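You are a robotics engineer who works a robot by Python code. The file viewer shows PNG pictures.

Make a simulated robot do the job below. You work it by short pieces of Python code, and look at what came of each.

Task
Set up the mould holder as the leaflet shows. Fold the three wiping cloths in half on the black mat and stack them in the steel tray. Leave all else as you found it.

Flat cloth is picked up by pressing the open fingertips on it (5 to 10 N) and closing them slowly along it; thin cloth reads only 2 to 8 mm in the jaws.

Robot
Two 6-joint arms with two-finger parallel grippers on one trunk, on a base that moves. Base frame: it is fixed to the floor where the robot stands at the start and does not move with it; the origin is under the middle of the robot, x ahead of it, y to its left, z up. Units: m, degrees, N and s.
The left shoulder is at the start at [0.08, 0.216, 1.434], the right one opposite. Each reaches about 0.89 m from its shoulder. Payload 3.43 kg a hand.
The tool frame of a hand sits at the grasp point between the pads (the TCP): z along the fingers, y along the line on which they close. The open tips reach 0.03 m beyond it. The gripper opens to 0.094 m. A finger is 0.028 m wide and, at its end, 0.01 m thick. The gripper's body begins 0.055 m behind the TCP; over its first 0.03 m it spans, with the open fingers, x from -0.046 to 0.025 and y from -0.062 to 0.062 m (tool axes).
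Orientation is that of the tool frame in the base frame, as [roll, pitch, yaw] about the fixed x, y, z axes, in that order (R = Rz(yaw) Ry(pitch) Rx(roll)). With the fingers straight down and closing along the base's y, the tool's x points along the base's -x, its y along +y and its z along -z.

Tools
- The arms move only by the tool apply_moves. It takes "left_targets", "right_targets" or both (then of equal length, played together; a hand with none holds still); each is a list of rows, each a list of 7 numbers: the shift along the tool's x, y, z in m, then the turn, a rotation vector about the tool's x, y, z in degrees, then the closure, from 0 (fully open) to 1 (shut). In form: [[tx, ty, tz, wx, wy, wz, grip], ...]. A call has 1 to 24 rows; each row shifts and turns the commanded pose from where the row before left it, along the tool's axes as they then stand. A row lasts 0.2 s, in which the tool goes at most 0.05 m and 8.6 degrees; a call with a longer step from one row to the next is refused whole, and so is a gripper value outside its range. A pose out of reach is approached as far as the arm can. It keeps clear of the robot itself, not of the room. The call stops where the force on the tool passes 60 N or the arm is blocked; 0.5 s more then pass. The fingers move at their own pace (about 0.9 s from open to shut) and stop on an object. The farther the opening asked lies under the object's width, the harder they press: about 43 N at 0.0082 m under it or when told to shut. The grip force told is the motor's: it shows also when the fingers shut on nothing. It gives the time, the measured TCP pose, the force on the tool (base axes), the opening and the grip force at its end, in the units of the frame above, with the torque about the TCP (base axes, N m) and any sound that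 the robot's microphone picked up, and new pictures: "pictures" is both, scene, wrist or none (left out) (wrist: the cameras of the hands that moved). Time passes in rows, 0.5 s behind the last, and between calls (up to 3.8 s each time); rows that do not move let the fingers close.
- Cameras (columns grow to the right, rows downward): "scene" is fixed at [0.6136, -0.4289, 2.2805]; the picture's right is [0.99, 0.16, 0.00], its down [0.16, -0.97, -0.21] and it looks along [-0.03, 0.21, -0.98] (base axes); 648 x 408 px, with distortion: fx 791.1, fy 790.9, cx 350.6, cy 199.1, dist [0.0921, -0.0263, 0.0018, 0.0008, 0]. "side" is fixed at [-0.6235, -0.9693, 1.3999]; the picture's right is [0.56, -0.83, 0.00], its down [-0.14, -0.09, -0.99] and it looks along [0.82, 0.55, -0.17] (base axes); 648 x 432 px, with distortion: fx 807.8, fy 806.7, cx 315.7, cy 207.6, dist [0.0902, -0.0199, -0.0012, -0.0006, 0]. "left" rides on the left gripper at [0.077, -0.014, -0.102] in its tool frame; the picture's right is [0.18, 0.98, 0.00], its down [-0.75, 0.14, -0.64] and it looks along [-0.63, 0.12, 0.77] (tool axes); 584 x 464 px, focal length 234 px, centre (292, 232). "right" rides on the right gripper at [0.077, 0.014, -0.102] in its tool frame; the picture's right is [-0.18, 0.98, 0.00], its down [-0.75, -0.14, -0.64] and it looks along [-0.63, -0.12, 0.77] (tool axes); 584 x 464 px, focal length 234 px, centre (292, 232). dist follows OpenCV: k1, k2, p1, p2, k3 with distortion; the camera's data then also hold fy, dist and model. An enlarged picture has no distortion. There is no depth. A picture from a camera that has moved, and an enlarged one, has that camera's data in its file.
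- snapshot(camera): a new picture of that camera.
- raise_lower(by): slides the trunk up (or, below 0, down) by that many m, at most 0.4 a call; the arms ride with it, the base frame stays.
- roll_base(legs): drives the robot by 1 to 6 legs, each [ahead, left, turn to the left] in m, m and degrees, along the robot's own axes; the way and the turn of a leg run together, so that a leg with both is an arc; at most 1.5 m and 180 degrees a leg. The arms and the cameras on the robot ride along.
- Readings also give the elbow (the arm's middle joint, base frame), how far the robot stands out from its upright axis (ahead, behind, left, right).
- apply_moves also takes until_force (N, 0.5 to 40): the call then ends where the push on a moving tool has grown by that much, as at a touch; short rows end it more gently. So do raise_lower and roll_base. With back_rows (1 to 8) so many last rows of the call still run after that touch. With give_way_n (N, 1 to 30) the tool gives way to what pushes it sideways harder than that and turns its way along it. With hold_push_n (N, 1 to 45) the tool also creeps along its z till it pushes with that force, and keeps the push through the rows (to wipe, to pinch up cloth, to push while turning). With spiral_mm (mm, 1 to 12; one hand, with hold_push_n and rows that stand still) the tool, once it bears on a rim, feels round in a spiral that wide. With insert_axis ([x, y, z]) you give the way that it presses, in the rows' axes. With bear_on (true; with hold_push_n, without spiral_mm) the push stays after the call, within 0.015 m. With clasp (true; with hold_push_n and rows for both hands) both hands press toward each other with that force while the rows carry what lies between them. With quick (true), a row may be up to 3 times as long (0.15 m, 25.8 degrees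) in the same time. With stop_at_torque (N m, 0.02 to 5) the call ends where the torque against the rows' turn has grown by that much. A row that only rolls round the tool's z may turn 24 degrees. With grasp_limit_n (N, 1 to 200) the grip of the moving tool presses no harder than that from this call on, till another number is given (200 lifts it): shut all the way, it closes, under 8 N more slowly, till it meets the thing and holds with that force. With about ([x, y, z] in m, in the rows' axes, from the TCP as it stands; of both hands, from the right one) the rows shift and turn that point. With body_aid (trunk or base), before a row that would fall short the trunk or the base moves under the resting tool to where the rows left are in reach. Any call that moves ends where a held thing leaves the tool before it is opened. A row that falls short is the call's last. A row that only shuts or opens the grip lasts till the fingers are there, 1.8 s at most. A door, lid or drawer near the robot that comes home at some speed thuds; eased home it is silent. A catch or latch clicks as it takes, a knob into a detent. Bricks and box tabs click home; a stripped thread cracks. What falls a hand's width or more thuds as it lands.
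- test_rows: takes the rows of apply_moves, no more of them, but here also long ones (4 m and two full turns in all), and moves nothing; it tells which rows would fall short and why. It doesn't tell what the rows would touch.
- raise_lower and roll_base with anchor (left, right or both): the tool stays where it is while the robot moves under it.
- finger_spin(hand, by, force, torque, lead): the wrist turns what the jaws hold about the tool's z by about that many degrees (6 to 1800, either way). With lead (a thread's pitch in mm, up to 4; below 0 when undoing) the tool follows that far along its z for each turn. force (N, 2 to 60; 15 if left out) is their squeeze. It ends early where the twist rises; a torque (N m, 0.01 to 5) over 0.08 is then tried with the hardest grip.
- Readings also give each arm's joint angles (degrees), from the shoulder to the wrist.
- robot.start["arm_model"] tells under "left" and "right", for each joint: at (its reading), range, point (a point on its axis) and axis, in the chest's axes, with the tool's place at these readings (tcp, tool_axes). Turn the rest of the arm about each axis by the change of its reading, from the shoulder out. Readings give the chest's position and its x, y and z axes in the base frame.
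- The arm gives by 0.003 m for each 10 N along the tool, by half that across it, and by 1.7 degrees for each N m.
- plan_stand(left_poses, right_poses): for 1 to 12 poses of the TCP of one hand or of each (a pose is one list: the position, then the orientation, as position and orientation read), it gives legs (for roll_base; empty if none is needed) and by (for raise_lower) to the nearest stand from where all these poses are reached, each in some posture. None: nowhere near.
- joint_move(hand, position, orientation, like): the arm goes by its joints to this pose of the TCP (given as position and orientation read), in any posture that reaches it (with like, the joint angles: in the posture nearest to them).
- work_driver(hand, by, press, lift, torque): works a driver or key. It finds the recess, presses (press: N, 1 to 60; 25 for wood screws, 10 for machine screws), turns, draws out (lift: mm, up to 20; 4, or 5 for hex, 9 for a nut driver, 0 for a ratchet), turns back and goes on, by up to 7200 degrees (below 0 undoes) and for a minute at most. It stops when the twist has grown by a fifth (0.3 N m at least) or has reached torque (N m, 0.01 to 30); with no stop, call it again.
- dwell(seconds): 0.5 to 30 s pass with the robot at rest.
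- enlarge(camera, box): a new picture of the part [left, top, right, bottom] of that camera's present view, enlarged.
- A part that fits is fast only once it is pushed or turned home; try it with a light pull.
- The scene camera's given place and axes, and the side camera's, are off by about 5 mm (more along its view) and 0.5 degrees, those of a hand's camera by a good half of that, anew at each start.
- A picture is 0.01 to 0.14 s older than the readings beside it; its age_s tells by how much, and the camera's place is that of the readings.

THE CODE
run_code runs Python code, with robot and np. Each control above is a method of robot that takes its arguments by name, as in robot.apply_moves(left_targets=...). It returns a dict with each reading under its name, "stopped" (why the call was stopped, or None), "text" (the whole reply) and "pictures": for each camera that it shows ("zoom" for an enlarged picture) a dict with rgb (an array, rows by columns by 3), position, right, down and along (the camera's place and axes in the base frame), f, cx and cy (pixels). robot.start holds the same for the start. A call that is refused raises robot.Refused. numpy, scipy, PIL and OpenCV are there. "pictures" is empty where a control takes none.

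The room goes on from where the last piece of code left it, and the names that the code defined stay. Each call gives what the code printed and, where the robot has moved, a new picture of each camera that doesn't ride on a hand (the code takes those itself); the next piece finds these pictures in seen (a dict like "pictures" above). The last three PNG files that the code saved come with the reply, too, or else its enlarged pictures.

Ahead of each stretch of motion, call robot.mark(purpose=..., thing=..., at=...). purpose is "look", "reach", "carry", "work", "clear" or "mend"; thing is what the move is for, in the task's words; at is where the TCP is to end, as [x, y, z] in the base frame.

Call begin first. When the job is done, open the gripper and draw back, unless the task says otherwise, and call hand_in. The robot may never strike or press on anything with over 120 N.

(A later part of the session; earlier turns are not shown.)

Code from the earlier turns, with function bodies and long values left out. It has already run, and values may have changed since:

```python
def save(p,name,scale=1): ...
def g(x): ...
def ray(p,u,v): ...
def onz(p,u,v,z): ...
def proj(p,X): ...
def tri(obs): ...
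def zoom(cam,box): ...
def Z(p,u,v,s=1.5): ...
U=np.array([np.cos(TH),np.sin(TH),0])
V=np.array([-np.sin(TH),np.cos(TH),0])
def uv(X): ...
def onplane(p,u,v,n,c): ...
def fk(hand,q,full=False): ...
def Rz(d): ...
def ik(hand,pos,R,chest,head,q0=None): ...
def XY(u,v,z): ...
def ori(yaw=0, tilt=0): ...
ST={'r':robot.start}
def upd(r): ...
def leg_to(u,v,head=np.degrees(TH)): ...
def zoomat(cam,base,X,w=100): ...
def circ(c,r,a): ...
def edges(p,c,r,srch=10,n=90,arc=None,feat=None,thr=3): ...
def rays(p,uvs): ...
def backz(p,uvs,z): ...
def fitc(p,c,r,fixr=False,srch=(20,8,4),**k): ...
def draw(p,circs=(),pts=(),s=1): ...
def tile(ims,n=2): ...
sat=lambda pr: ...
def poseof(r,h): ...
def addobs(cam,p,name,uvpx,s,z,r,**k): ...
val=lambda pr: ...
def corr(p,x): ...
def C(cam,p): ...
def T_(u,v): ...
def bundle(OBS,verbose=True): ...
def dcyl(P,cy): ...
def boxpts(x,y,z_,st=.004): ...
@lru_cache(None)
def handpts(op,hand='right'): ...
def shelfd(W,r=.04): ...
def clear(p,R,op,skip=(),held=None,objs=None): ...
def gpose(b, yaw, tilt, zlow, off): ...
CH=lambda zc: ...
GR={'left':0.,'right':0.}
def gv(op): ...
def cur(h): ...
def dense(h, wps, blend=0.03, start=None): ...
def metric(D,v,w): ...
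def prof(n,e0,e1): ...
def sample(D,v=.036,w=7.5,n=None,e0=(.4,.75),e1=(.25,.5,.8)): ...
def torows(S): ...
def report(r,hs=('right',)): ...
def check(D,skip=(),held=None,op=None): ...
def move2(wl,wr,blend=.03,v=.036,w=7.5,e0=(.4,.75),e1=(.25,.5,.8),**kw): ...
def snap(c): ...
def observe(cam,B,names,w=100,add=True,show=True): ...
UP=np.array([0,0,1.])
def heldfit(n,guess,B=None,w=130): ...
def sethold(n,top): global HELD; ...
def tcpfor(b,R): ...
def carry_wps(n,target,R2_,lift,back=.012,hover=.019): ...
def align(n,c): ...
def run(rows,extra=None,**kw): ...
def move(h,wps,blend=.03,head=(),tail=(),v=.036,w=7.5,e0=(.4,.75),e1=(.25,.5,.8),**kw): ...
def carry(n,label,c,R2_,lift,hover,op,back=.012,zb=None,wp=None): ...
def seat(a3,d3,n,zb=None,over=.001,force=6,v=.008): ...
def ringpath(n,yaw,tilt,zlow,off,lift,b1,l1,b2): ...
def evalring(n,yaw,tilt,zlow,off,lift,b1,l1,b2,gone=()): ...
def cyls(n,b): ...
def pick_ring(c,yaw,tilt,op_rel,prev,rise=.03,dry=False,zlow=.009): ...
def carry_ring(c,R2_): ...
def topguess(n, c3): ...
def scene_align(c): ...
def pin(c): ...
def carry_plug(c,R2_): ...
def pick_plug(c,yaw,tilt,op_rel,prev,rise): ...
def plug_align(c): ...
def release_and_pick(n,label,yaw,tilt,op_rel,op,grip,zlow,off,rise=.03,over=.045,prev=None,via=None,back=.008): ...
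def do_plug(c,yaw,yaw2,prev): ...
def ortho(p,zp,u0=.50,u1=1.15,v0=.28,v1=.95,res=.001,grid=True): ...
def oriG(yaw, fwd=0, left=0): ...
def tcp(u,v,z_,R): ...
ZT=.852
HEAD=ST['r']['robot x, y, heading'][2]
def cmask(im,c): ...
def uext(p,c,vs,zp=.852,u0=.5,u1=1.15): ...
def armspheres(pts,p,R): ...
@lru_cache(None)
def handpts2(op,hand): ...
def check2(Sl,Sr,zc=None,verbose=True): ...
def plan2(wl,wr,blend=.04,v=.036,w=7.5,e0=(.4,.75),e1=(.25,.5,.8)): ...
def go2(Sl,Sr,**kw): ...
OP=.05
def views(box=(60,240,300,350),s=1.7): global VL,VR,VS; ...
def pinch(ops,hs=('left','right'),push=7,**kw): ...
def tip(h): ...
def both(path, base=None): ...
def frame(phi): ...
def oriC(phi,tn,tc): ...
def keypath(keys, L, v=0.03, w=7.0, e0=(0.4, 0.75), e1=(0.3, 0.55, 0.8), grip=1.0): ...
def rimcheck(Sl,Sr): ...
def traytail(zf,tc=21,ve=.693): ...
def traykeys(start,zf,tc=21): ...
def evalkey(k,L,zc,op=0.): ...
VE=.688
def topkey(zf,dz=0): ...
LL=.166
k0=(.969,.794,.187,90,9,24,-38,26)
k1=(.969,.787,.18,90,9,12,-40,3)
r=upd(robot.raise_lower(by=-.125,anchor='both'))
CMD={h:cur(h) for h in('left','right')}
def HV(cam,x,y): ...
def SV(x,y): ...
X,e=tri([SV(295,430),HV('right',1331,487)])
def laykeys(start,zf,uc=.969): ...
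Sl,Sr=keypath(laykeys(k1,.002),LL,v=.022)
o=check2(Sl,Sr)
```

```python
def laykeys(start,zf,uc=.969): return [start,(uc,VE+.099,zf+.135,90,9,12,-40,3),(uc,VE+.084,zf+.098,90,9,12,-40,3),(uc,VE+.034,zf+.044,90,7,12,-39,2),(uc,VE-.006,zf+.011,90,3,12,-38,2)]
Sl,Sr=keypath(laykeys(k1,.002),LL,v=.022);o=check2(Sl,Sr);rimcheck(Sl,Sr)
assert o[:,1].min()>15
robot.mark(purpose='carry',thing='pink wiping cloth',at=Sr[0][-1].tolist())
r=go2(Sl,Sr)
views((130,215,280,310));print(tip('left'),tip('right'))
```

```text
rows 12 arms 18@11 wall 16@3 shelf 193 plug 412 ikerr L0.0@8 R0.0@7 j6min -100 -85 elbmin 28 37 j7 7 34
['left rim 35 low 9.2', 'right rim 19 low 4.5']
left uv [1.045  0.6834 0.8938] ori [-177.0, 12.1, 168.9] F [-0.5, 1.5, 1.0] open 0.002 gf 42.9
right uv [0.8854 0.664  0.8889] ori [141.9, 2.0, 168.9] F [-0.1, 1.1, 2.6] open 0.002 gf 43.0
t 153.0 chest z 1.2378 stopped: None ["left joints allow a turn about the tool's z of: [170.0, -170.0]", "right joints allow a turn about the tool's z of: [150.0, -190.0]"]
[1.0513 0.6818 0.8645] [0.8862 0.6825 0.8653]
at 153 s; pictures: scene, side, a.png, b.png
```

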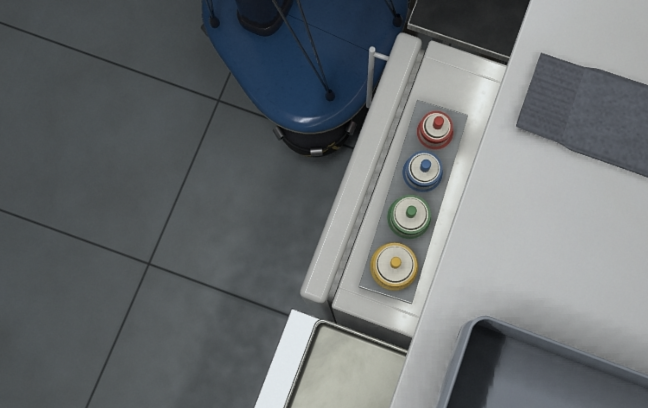

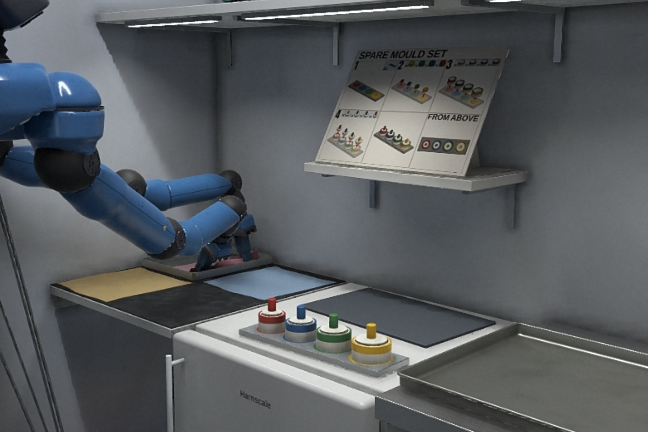

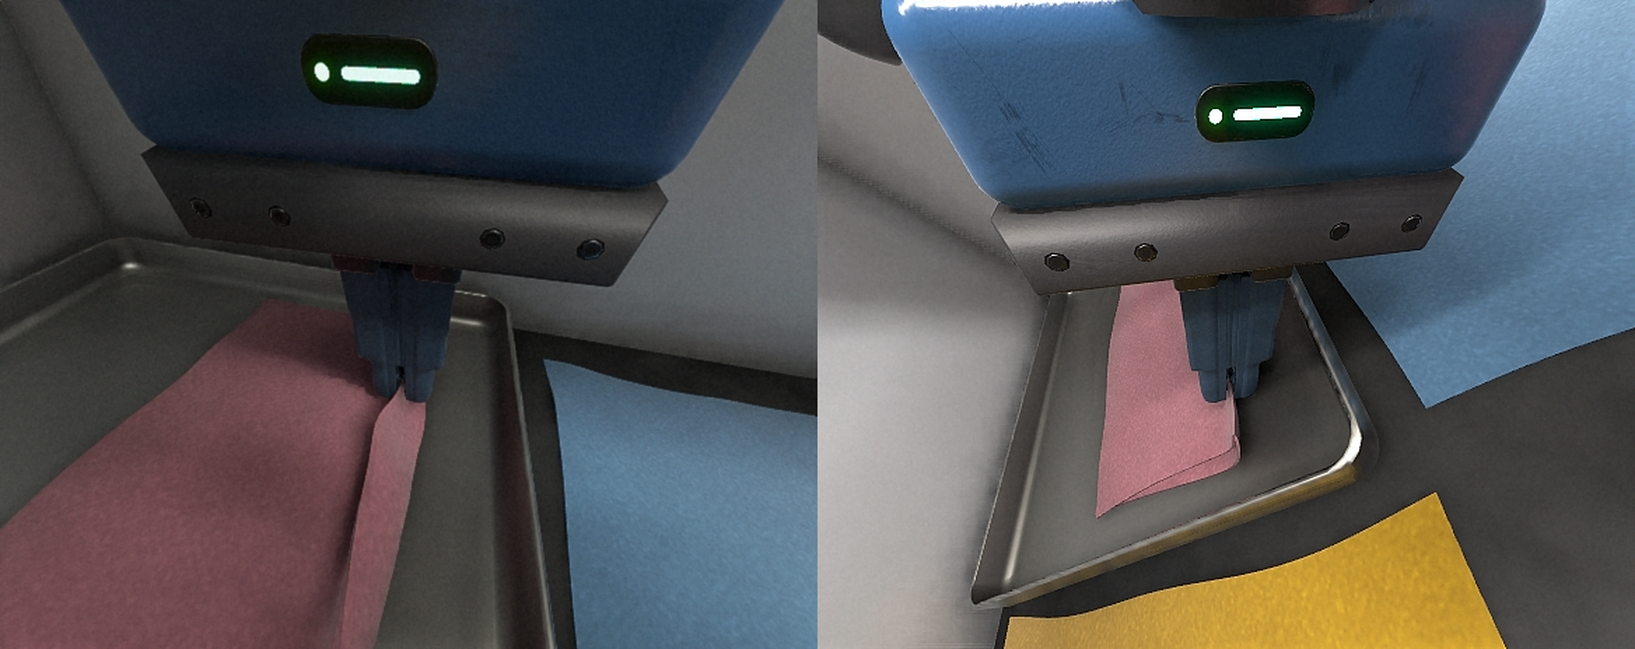

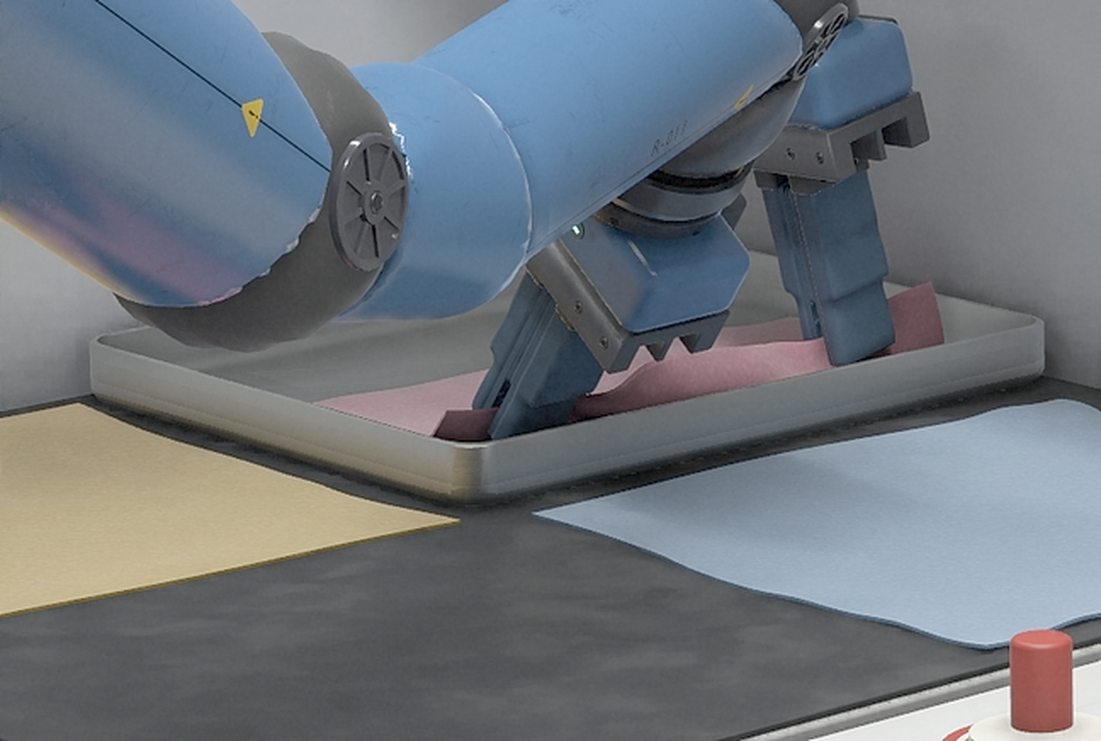

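```python
def extra(Sl,Sr,zc=None):
    ch=np.array(ST['r']['chest position'],float)
    if zc: ch[2]=zc
    tb=[];sh=[];low=[]
    for h,S in(('left',Sl),('right',Sr)):
        q=ST['r'][h+'_joint angles']
        for i in range(len(S[0])):
            q,e,pts=ik(h,S[0][i],S[1][i],ch,HEAD,q);Cc,rr=armspheres(pts,S[0][i],S[1][i])
            tb.append((np.hypot(np.maximum(.545-Cc@U,0),np.maximum(Cc[:,2]-.853,0))-rr-.005).min())
            P=handpts2(round(.094*(1-S[2][i]),2),h)@S[1][i].T+S[0][i]
            if h=='right': sh.append(min(shelfd(p_,0) for p_ in P[::7]))
    print('arm to table %.0f, hand to shelf %.0f'%(min(tb)*1e3,min(sh)*1e3))
for yw,tl in[(90,0),(90,10),(80,10),(78,12),(75,14)]:
    R=ori(yw,tl);q,e,pts=ik('right',tcp(.96,.402,ZT,R),R,np.array(ST['r']['chest position']),HEAD);print('right',yw,tl,np.round(q),round(e,4))
for yw,tl in[(90,0),(90,5),(90,8)]:
    R=ori(yw,tl);q,e,pts=ik('left',tcp(.963,.572,ZT,R),R,np.array(ST['r']['chest position']),HEAD);print('left',yw,tl,np.round(q),round(e,4))
for tcR in(6,10,14): print(tcR,evalkey((.969,.787,.135,90,9,12,-40,tcR),LL,1.238),evalkey((.969,.682,.02,90,3,12,-38,tcR),LL,1.238))
```

```text
right 90 0 [-14.  66.   0.  24.   0. -90. -81.] 0.0
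right 90 10 [-10.  63.   0.  30.  10. -92. -84.] 0.0
right 80 10 [-11.  60.   0.  36.  10. -93. -74.] 0.0
right 78 12 [-10.  58.   0.  39.  11. -94. -72.] 0.0
right 75 14 [ -9.  57.   0.  42.  13. -94. -69.] 0.0
left 90 0 [  -9.   56.    0.   44.    0. -100.  104.] 0.0
left 90 5 [ -11.   58.    0.   41.   -5. -100.  105.] 0.0
left 90 8 [-12.  59.   0.  38.  -8. -99. 106.] 0.0
6 (array([ 29.,  74.,  34.,  55.,  16., 111.,   0.,   0.]), 36, 43) (array([19., 57., 63., 74., 97., 22.,  0.,  0.]), 30, 55)
10 (array([ 35.,  78.,  34.,  52.,  16., 111.,   0.,   0.]), 36, 49) (array([21., 62., 62., 74., 97., 22.,  0.,  0.]), 30, 60)
14 (array([ 37.,  83.,  34.,  51.,  16., 110.,   0.,   0.]), 36, 54) (array([25., 67., 62., 74., 97., 21.,  0.,  0.]), 30, 64)
at 153 s; pictures: none, as the robot has not moved
```

```python
def cat(A,B): return tuple(np.concatenate([a,b[1:]]) for a,b in zip(A,B))
def seg(wl,wr,start,g0,**k):
    global CMD
    c0,gr0=dict(CMD),dict(GR)
    for h in start: CMD[h]=start[h];GR[h]=g0
    try: S=plan2(wl,wr,**k)
    finally: CMD.update(c0);GR.update(gr0)
    return S
def endof(Sl,Sr): return {'left':(Sl[0][-1],Sl[1][-1]),'right':(Sr[0][-1],Sr[1][-1])}
def sweep():
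    (pl,Rl),(pr,Rr)=CMD['left'],CMD['right']
    return seg([(pl-V*.021+UP*.007,Rl,gv(.013))],[(pr-V*.015+UP*.018,Rr,gv(.013))],dict(CMD),gv(.013),v=.008,e0=(.7,),e1=())
A=sweep();E=endof(*A)
Rv=oriG(90)
wl=[(E['left'][0]-V*.012-U*.006+UP*.035,E['left'][1],gv(.02)),(tcp(1.0,.60,ZT+.06,oriC(45,8,6)),oriC(45,8,6),gv(OP)),(tcp(.9635,.572,ZT+.035,oriC(4,2,0)),oriC(4,2,0),gv(OP)),(tcp(.9635,.572,ZT+.003,Rv),Rv,gv(OP))]
wr=[(E['right'][0]-V*.035+UP*.035,E['right'][1],gv(.02)),(tcp(.905,.48,ZT+.065,oriC(45,-12,14)),oriC(45,-12,14),gv(OP)),(tcp(.957,.402,ZT+.035,oriC(4,1,2)),oriC(4,1,2),gv(OP)),(tcp(.96,.402,ZT+.003,Rv),Rv,gv(OP))]
B=seg(wl,wr,E,gv(.013),e0=(.5,.8),v=.03)
Sl,Sr=cat(A[0],B[0]),cat(A[1],B[1]);o=check2(Sl,Sr);rimcheck(Sl,Sr);extra(Sl,Sr);print(np.round(o[:,1]))
```

```text
rows 22 arms 8@12 wall 34@0 shelf 61 plug 264 ikerr L0.0@1 R0.0@19 j6min -105 -109 elbmin 28 25 j7 104 81
['left rim 7 low 3.0', 'right rim 6 low 3.0']
arm to table 101, hand to shelf 93
[18. 17. 15. 13. 12. 16. 11. 11. 14. 16. 14. 10.  8. 10. 14. 15. 17. 19. 22. 26. 26. 24. 23.]
at 153 s; pictures: none, as the robot has not moved
```

```python
def sweep():
    (pl,Rl),(pr,Rr)=CMD['left'],CMD['right']
    return seg([(pl-V*.020+UP*.008,Rl,gv(.013))],[(pr-V*.018+UP*.021,Rr,gv(.013))],dict(CMD),gv(.013),v=.008,e0=(.7,),e1=())
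A=sweep();E=endof(*A)
wl=[(E['left'][0]-V*.004-U*.004+UP*.04,E['left'][1],gv(.02)),(tcp(1.015,.615,ZT+.062,oriC(50,10,8)),oriC(50,10,8),gv(OP)),(tcp(.9635,.574,ZT+.035,oriC(4,2,0)),oriC(4,2,0),gv(OP)),(tcp(.9635,.572,ZT+.003,Rv),Rv,gv(OP))]
wr=[(E['right'][0]-V*.04+UP*.035-U*.005,E['right'][1],gv(.02)),(tcp(.89,.47,ZT+.065,oriC(50,-14,14)),oriC(50,-14,14),gv(OP)),(tcp(.957,.40,ZT+.035,oriC(4,1,2)),oriC(4,1,2),gv(OP)),(tcp(.96,.402,ZT+.003,Rv),Rv,gv(OP))]
B=seg(wl,wr,E,gv(.013),e0=(.5,.8),v=.033)
Sl,Sr=cat(A[0],B[0]),cat(A[1],B[1]);o=check2(Sl,Sr);rimcheck(Sl,Sr);print(np.round(o[:,1]))
assert o[:,1].min()>11 and o[:,5:7].max()<1
robot.mark(purpose='clear',thing='pink wiping cloth',at=E['right'][0].tolist())
rl,rr=torows(A[0]),torows(A[1]);op_=[0,0,0,0,0,0,gv(.013)]
r=run({'left':[op_]+rl,'right':[op_]+rr})
views((130,215,280,310))
```

```text
rows 22 arms 16@3 wall 34@0 shelf 58 plug 254 ikerr L0.0@2 R0.0@11 j6min -105 -111 elbmin 28 25 j7 104 81
['left rim 10 low 3.0', 'right rim 7 low 3.0']
[18. 18. 17. 16. 17. 18. 19. 23. 29. 35. 38. 40. 43. 43. 40. 38. 35. 33. 31. 32. 29. 25. 23.]
left uv [1.045  0.663  0.9012] ori [-177.0, 12.1, 168.9] F [-0.8, 0.3, -0.4] open 0.0133 gf 0.0
right uv [0.8852 0.6452 0.9097] ori [141.9, 2.0, 168.9] F [0.0, 0.5, 0.3] open 0.0133 gf 0.1
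t 155.0 chest z 1.2378 stopped: None ["left joints allow a turn about the tool's z of: [170.0, -160.0]", "right joints allow a turn about the tool's z of: [60.0, -190.0]"]
at 155 s; pictures: scene, side, a.png, b.png
```

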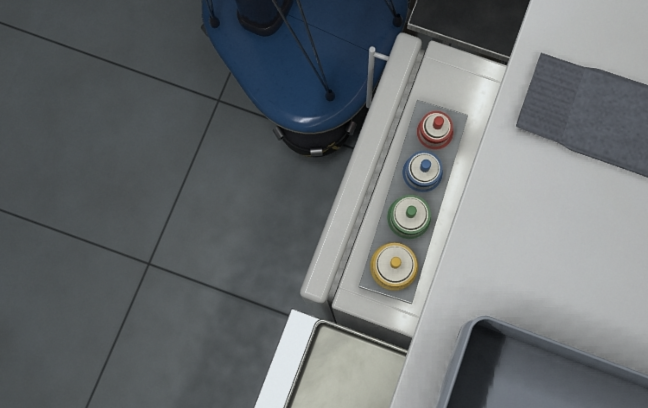

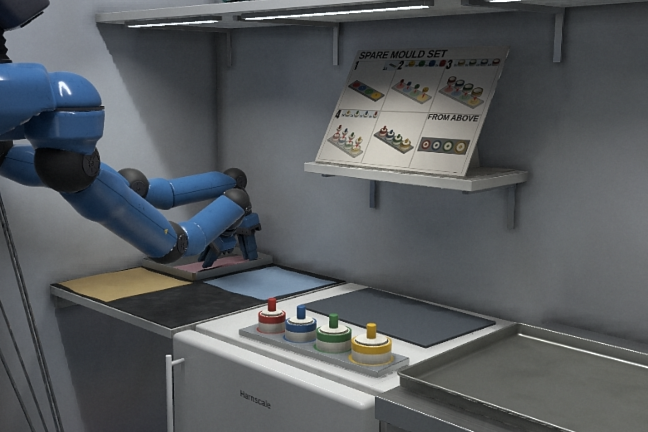

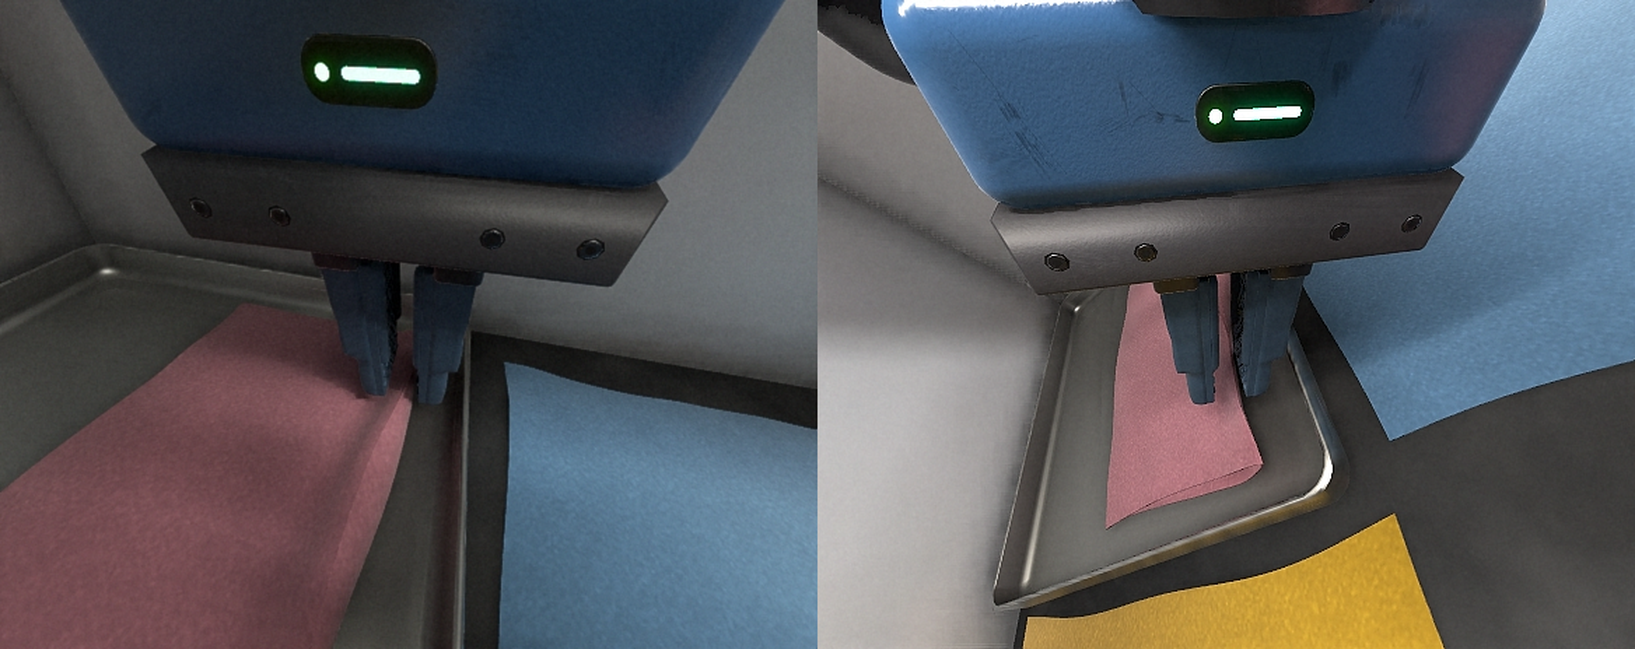

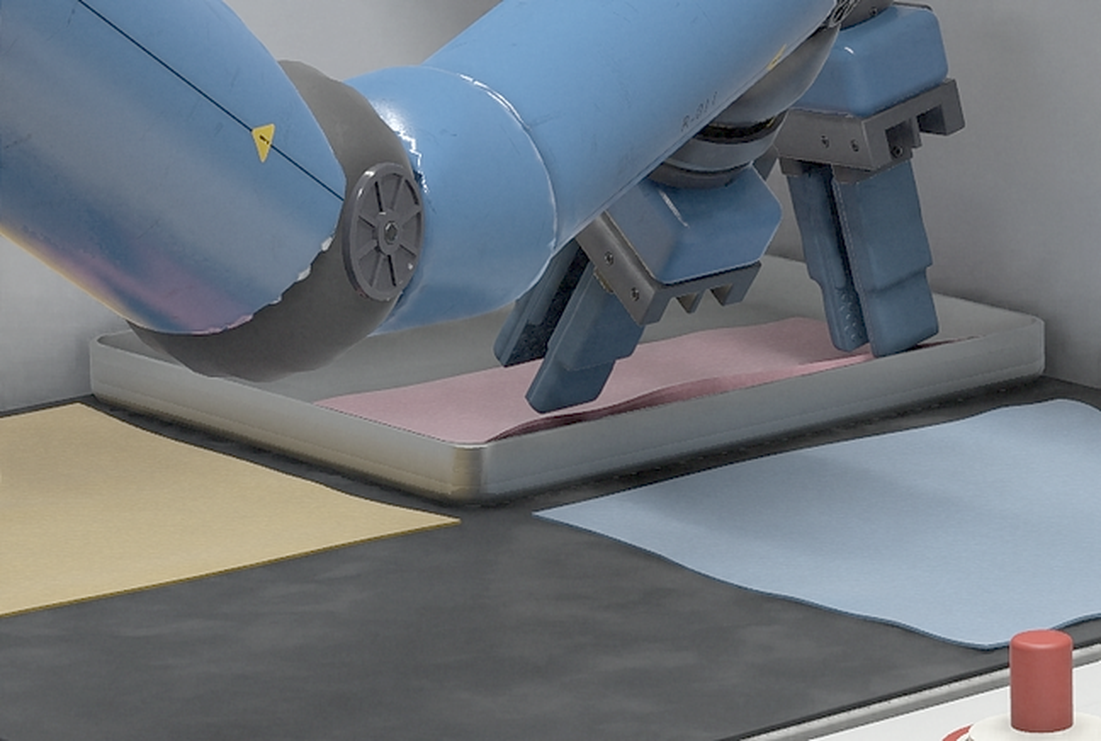

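```python
Sl,Sr=plan2(wl,wr,v=.033)
robot.mark(purpose='reach',thing='blue wiping cloth',at=wr[-1][0].tolist())
r=go2(Sl,Sr)
views((130,215,350,330));print(tip('left'),tip('right'))
save(tile([ortho(C('left',VL),.852,.75,1.15,.3,.9,.0008),ortho(C('right',VR),.852,.75,1.15,.3,.9,.0008)]),'c.png')
```

```text
left uv [0.9632 0.5721 0.885 ] ori [179.6, 0.0, -101.3] F [-1.1, 0.4, -0.3] open 0.049 gf 0.0
right uv [0.9605 0.402  0.8857] ori [179.8, 0.1, -100.9] F [-0.7, 0.4, 0.3] open 0.0503 gf 0.1
t 158.9 chest z 1.2378 stopped: None ["left joints allow a turn about the tool's z of: [270.0, -60.0]", "right joints allow a turn about the tool's z of: [250.0, -90.0]"]
[0.963  0.5721 0.855 ] [0.9604 0.402  0.8557]
at 159 s; pictures: scene, side, a.png, b.png, c.png
```

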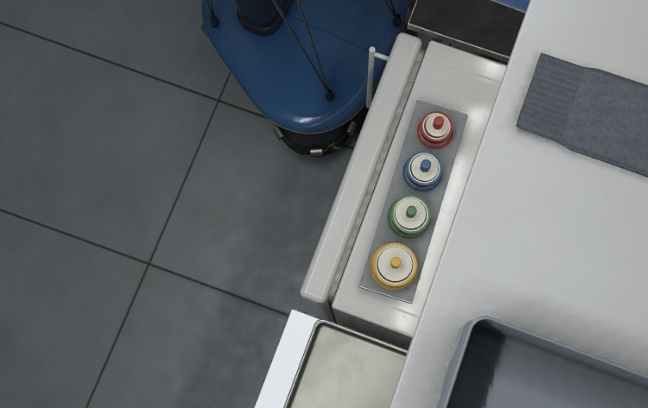

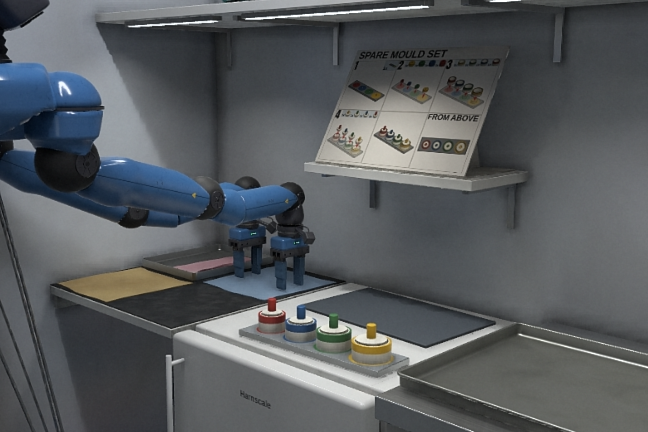

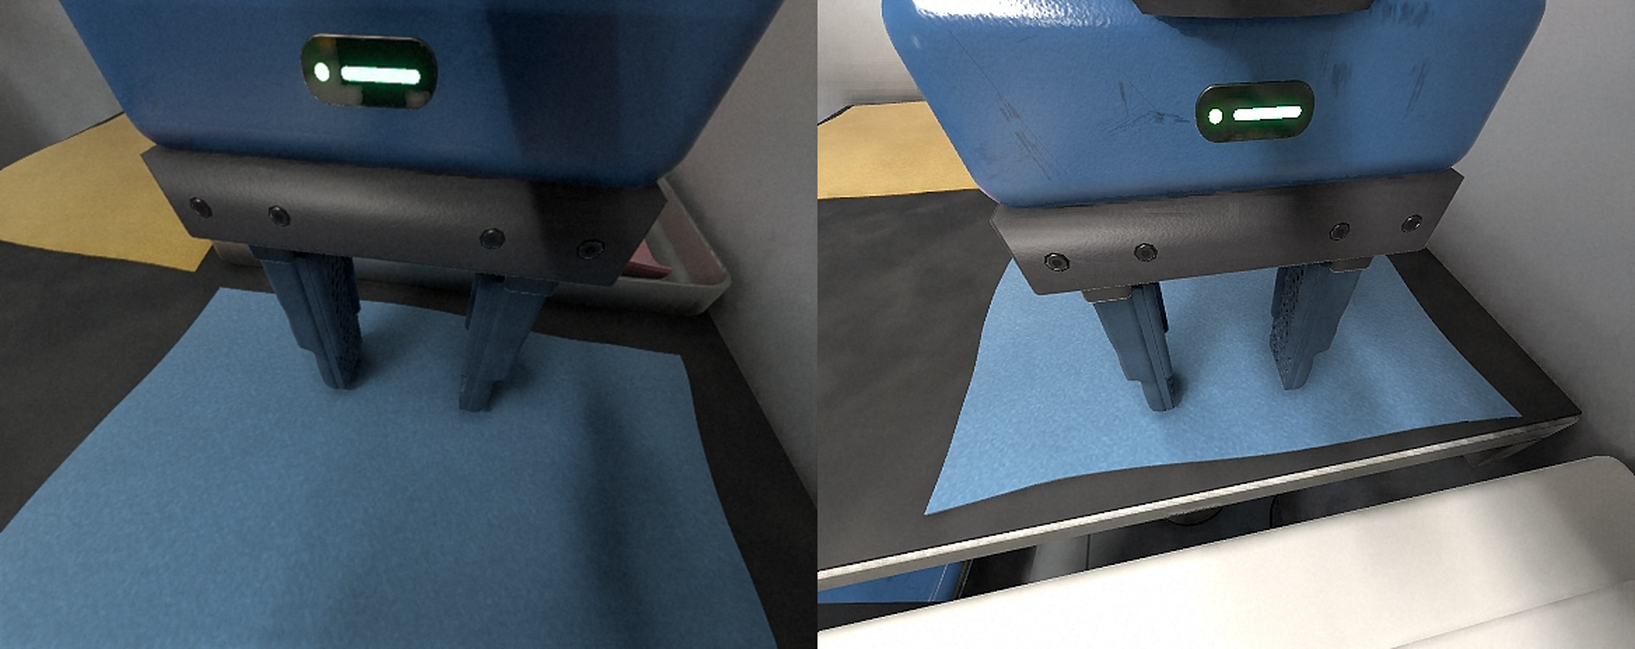

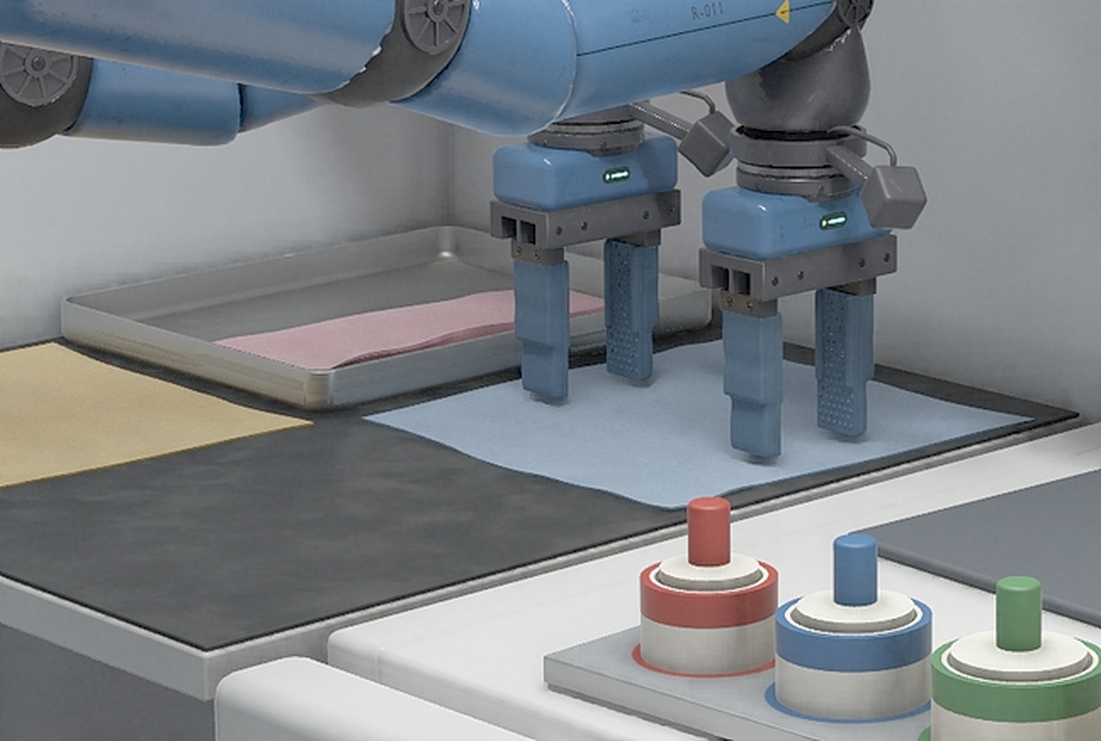

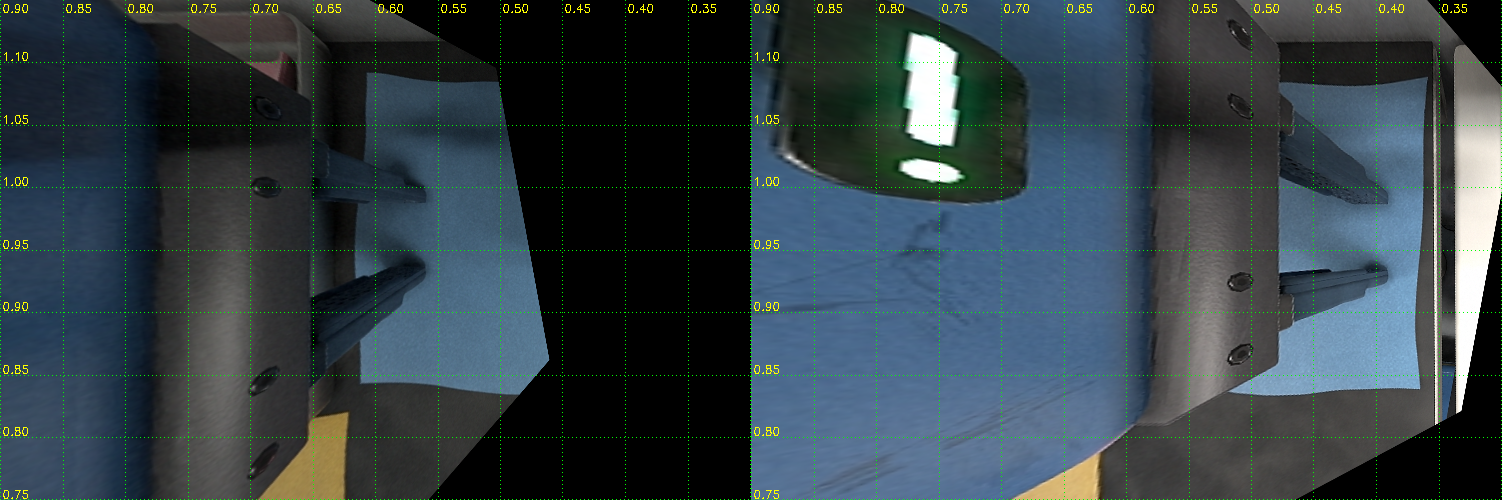

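```python
robot.mark(purpose='work',thing='blue wiping cloth',at=(cur('right')[0]-UP*.004).tolist())
r=pinch([.05]*5+[.038,.026,.014,0.])
views((170,215,350,330));print(tip('left'),tip('right'))
```

```text
left off the aim by [-0.0304 -0.2019 -3.8   ]
right off the aim by [ 0.9789  1.1109 -3.81  ]
left uv [0.9634 0.5718 0.8812] ori [180.0, 0.0, -101.3] F [-0.7, 0.9, 7.4] open 0.002 gf 42.7
right uv [0.9611 0.4031 0.8814] ori [-179.8, -0.3, -101.0] F [1.8, -0.1, 5.1] open 0.002 gf 43.1
t 163.4 chest z 1.2379 stopped: None ["left joints allow a turn about the tool's z of: [270.0, -60.0]", "right joints allow a turn about the tool's z of: [250.0, -90.0]"]
[0.9634 0.5718 0.8512] [0.9612 0.4029 0.8514]
at 163 s; pictures: scene, side, a.png, b.png
```

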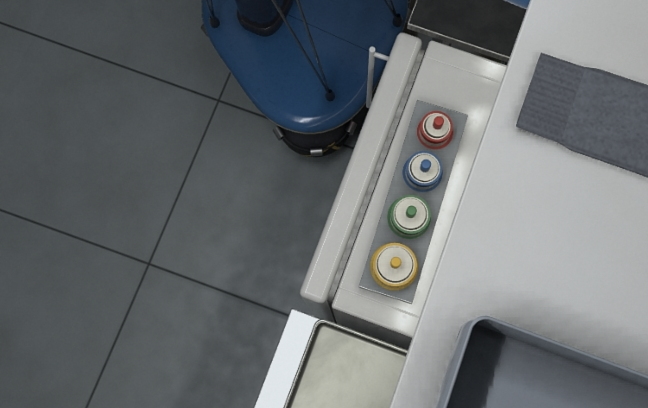

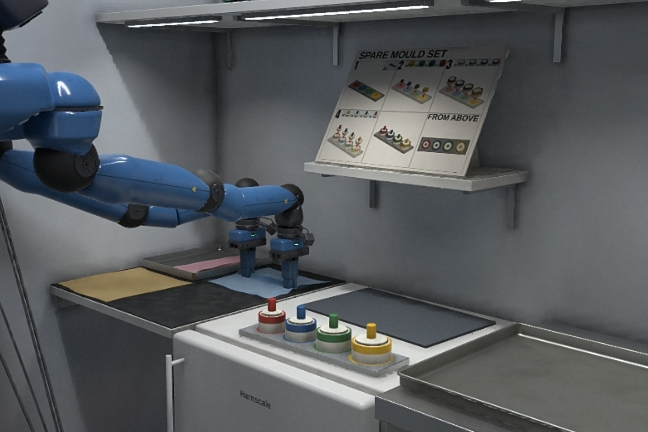

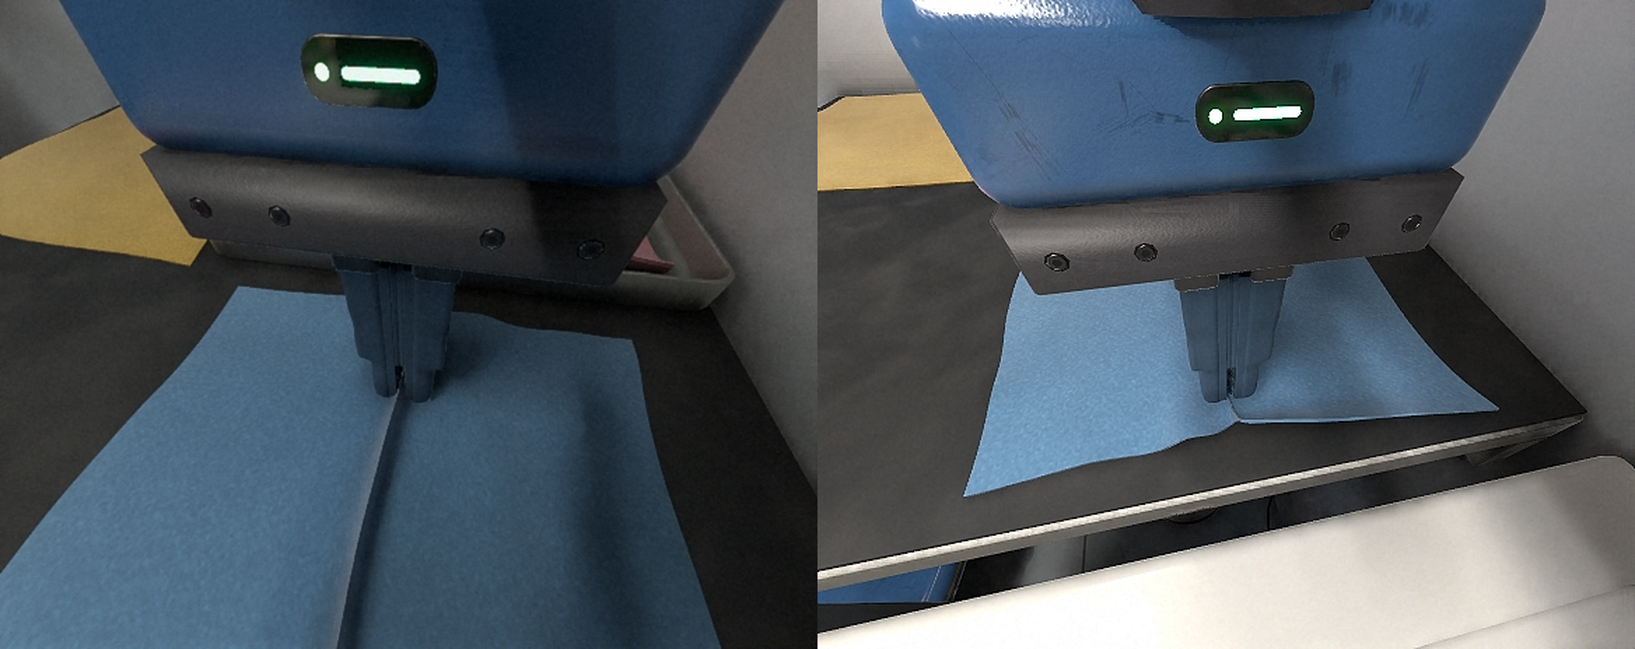

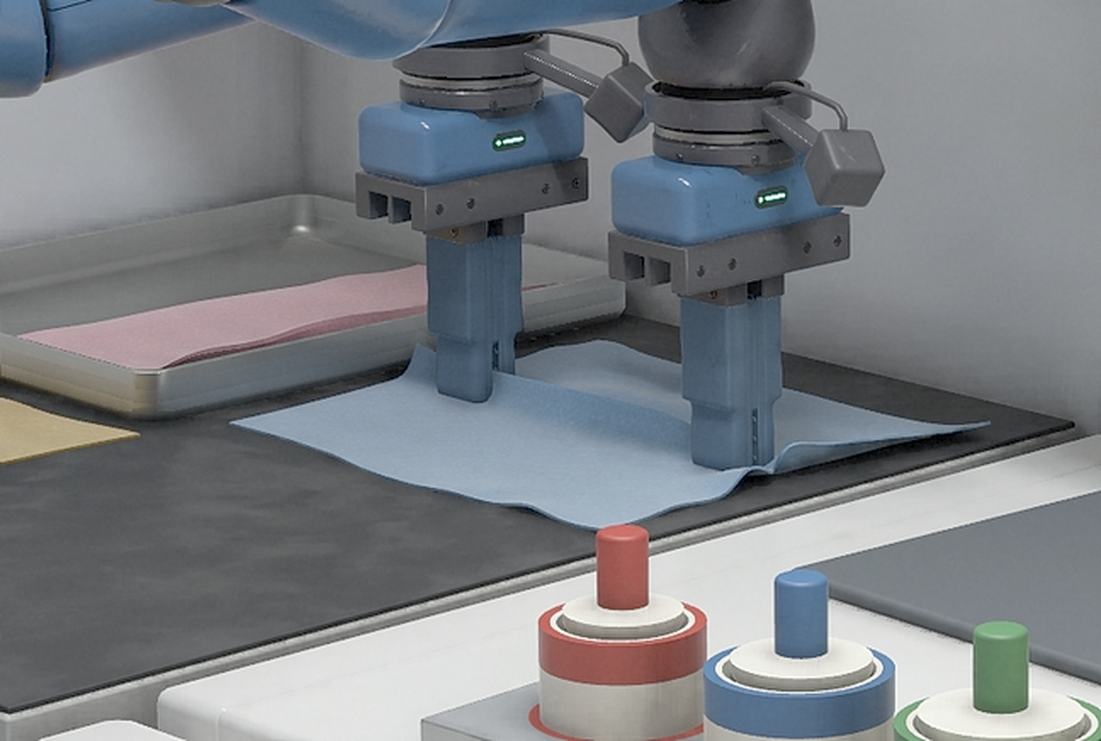

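```python
a=zoom('right',[230,130,350,230]);save(g(a)[::-1,::-1],'a.png',1.8)
c=zoom('side',[240,255,348,320]);save(g(c),'b.png',1.8)
a=zoom('left',[240,150,360,250]);save(g(a)[::-1,::-1],'c.png',1.5)
```

```text
at 163 s; pictures: a.png, b.png, c.png
```

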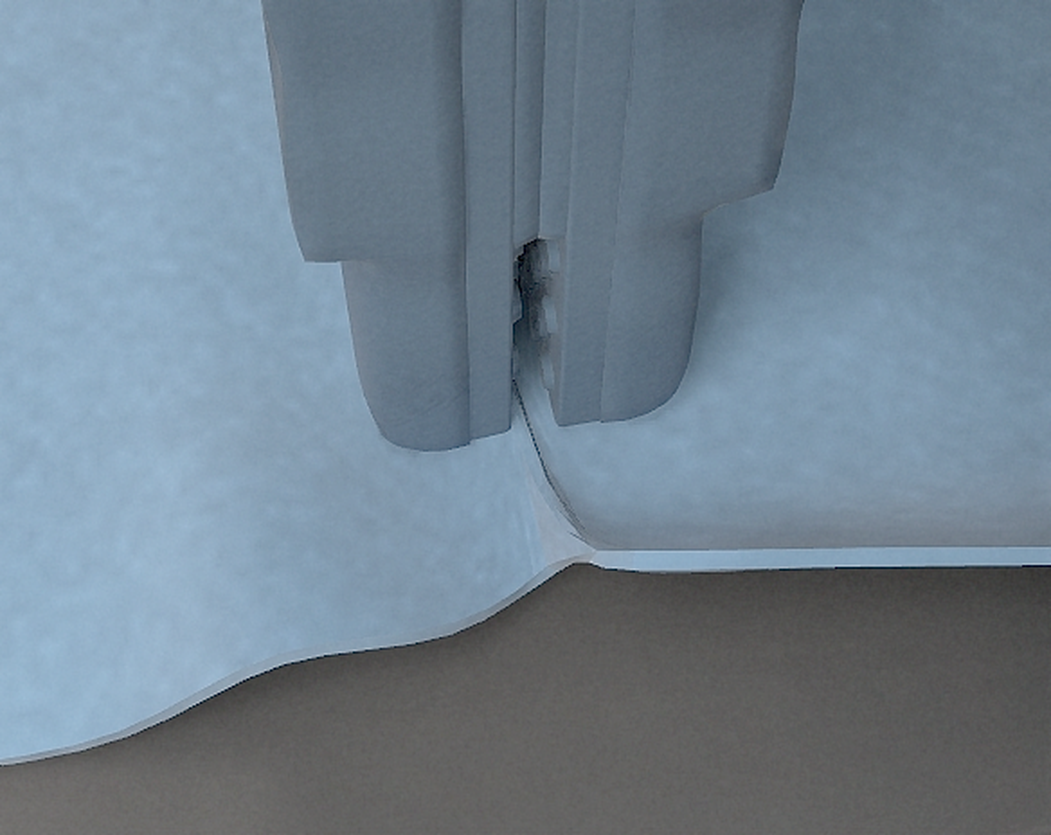

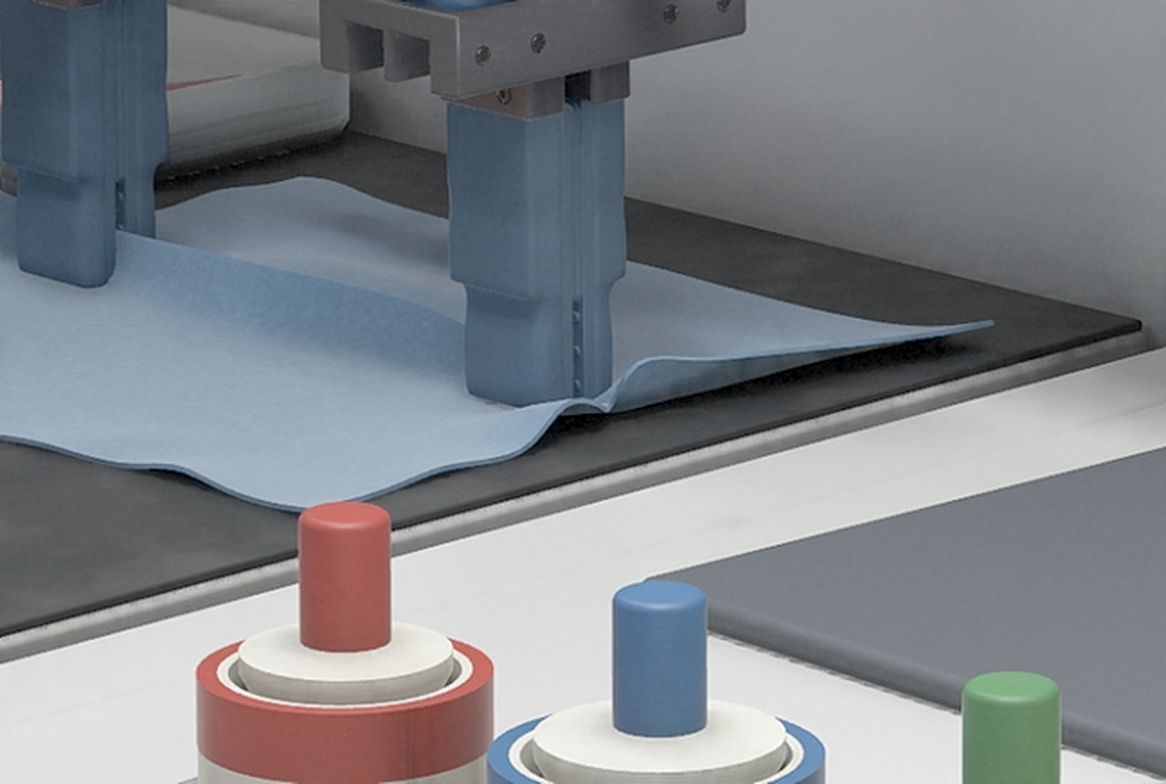

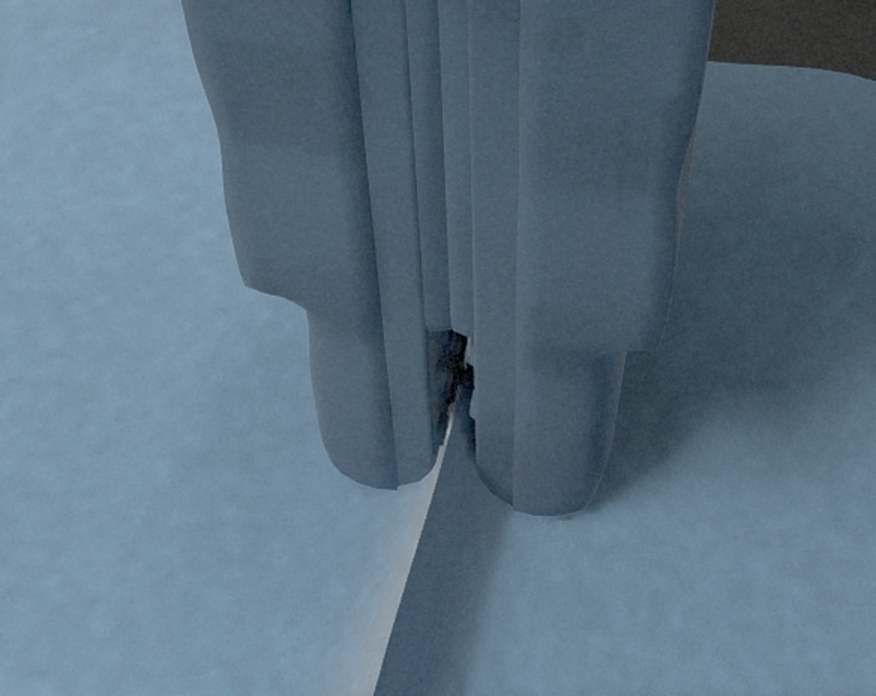

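```python
for h in('left','right'): CMD[h]=(CMD[h][0]-UP*.002,CMD[h][1])
LL=.168
keys=[(.9623,.4873,-.002,0,0,0,0,0),(.9623,.4873,.05,0,12,0,13,0),(.96,.486,.10,0,25,0,26,0),(.957,.485,.135,0,32,0,32,0)]
Sl,Sr=keypath(keys,LL,v=.022);o=check2(Sl,Sr);extra(Sl,Sr)
assert o[:,1].min()>12 and o[:,5:7].max()<1 and o[:,3].min()>25
robot.mark(purpose='work',thing='blue wiping cloth',at=Sr[0][-1].tolist())
r=go2(Sl,Sr)
views((170,190,350,320));print(tip('left'),tip('right'))
a=zoom('right',[220,110,360,230]);save(g(a)[::-1,::-1],'c.png',1.5)
```

```text
rows 9 arms 21@4 wall 89@0 shelf 69 plug 269 ikerr L0.0@1 R0.0@7 j6min -105 -100 elbmin 42 16 j7 104 82
arm to table 73, hand to shelf 65
left off the aim by [ 0.2255 -0.542  -3.6414]
left uv [0.9413 0.5685 1.0088] ori [-148.4, 0.0, -101.0] F [-0.8, -0.3, -0.3] open 0.002 gf 43.3
right uv [0.9409 0.4    1.0098] ori [-148.1, 0.2, -100.8] F [-1.3, 1.2, 0.3] open 0.002 gf 43.2
t 165.6 chest z 1.2378 stopped: None ["left joints allow a turn about the tool's z of: [270.0, -70.0]", "right joints allow a turn about the tool's z of: [250.0, -90.0]"]
[0.957  0.5685 0.9832] [0.9567 0.4001 0.9843]
at 167 s; pictures: scene, side, a.png, b.png, c.png
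```

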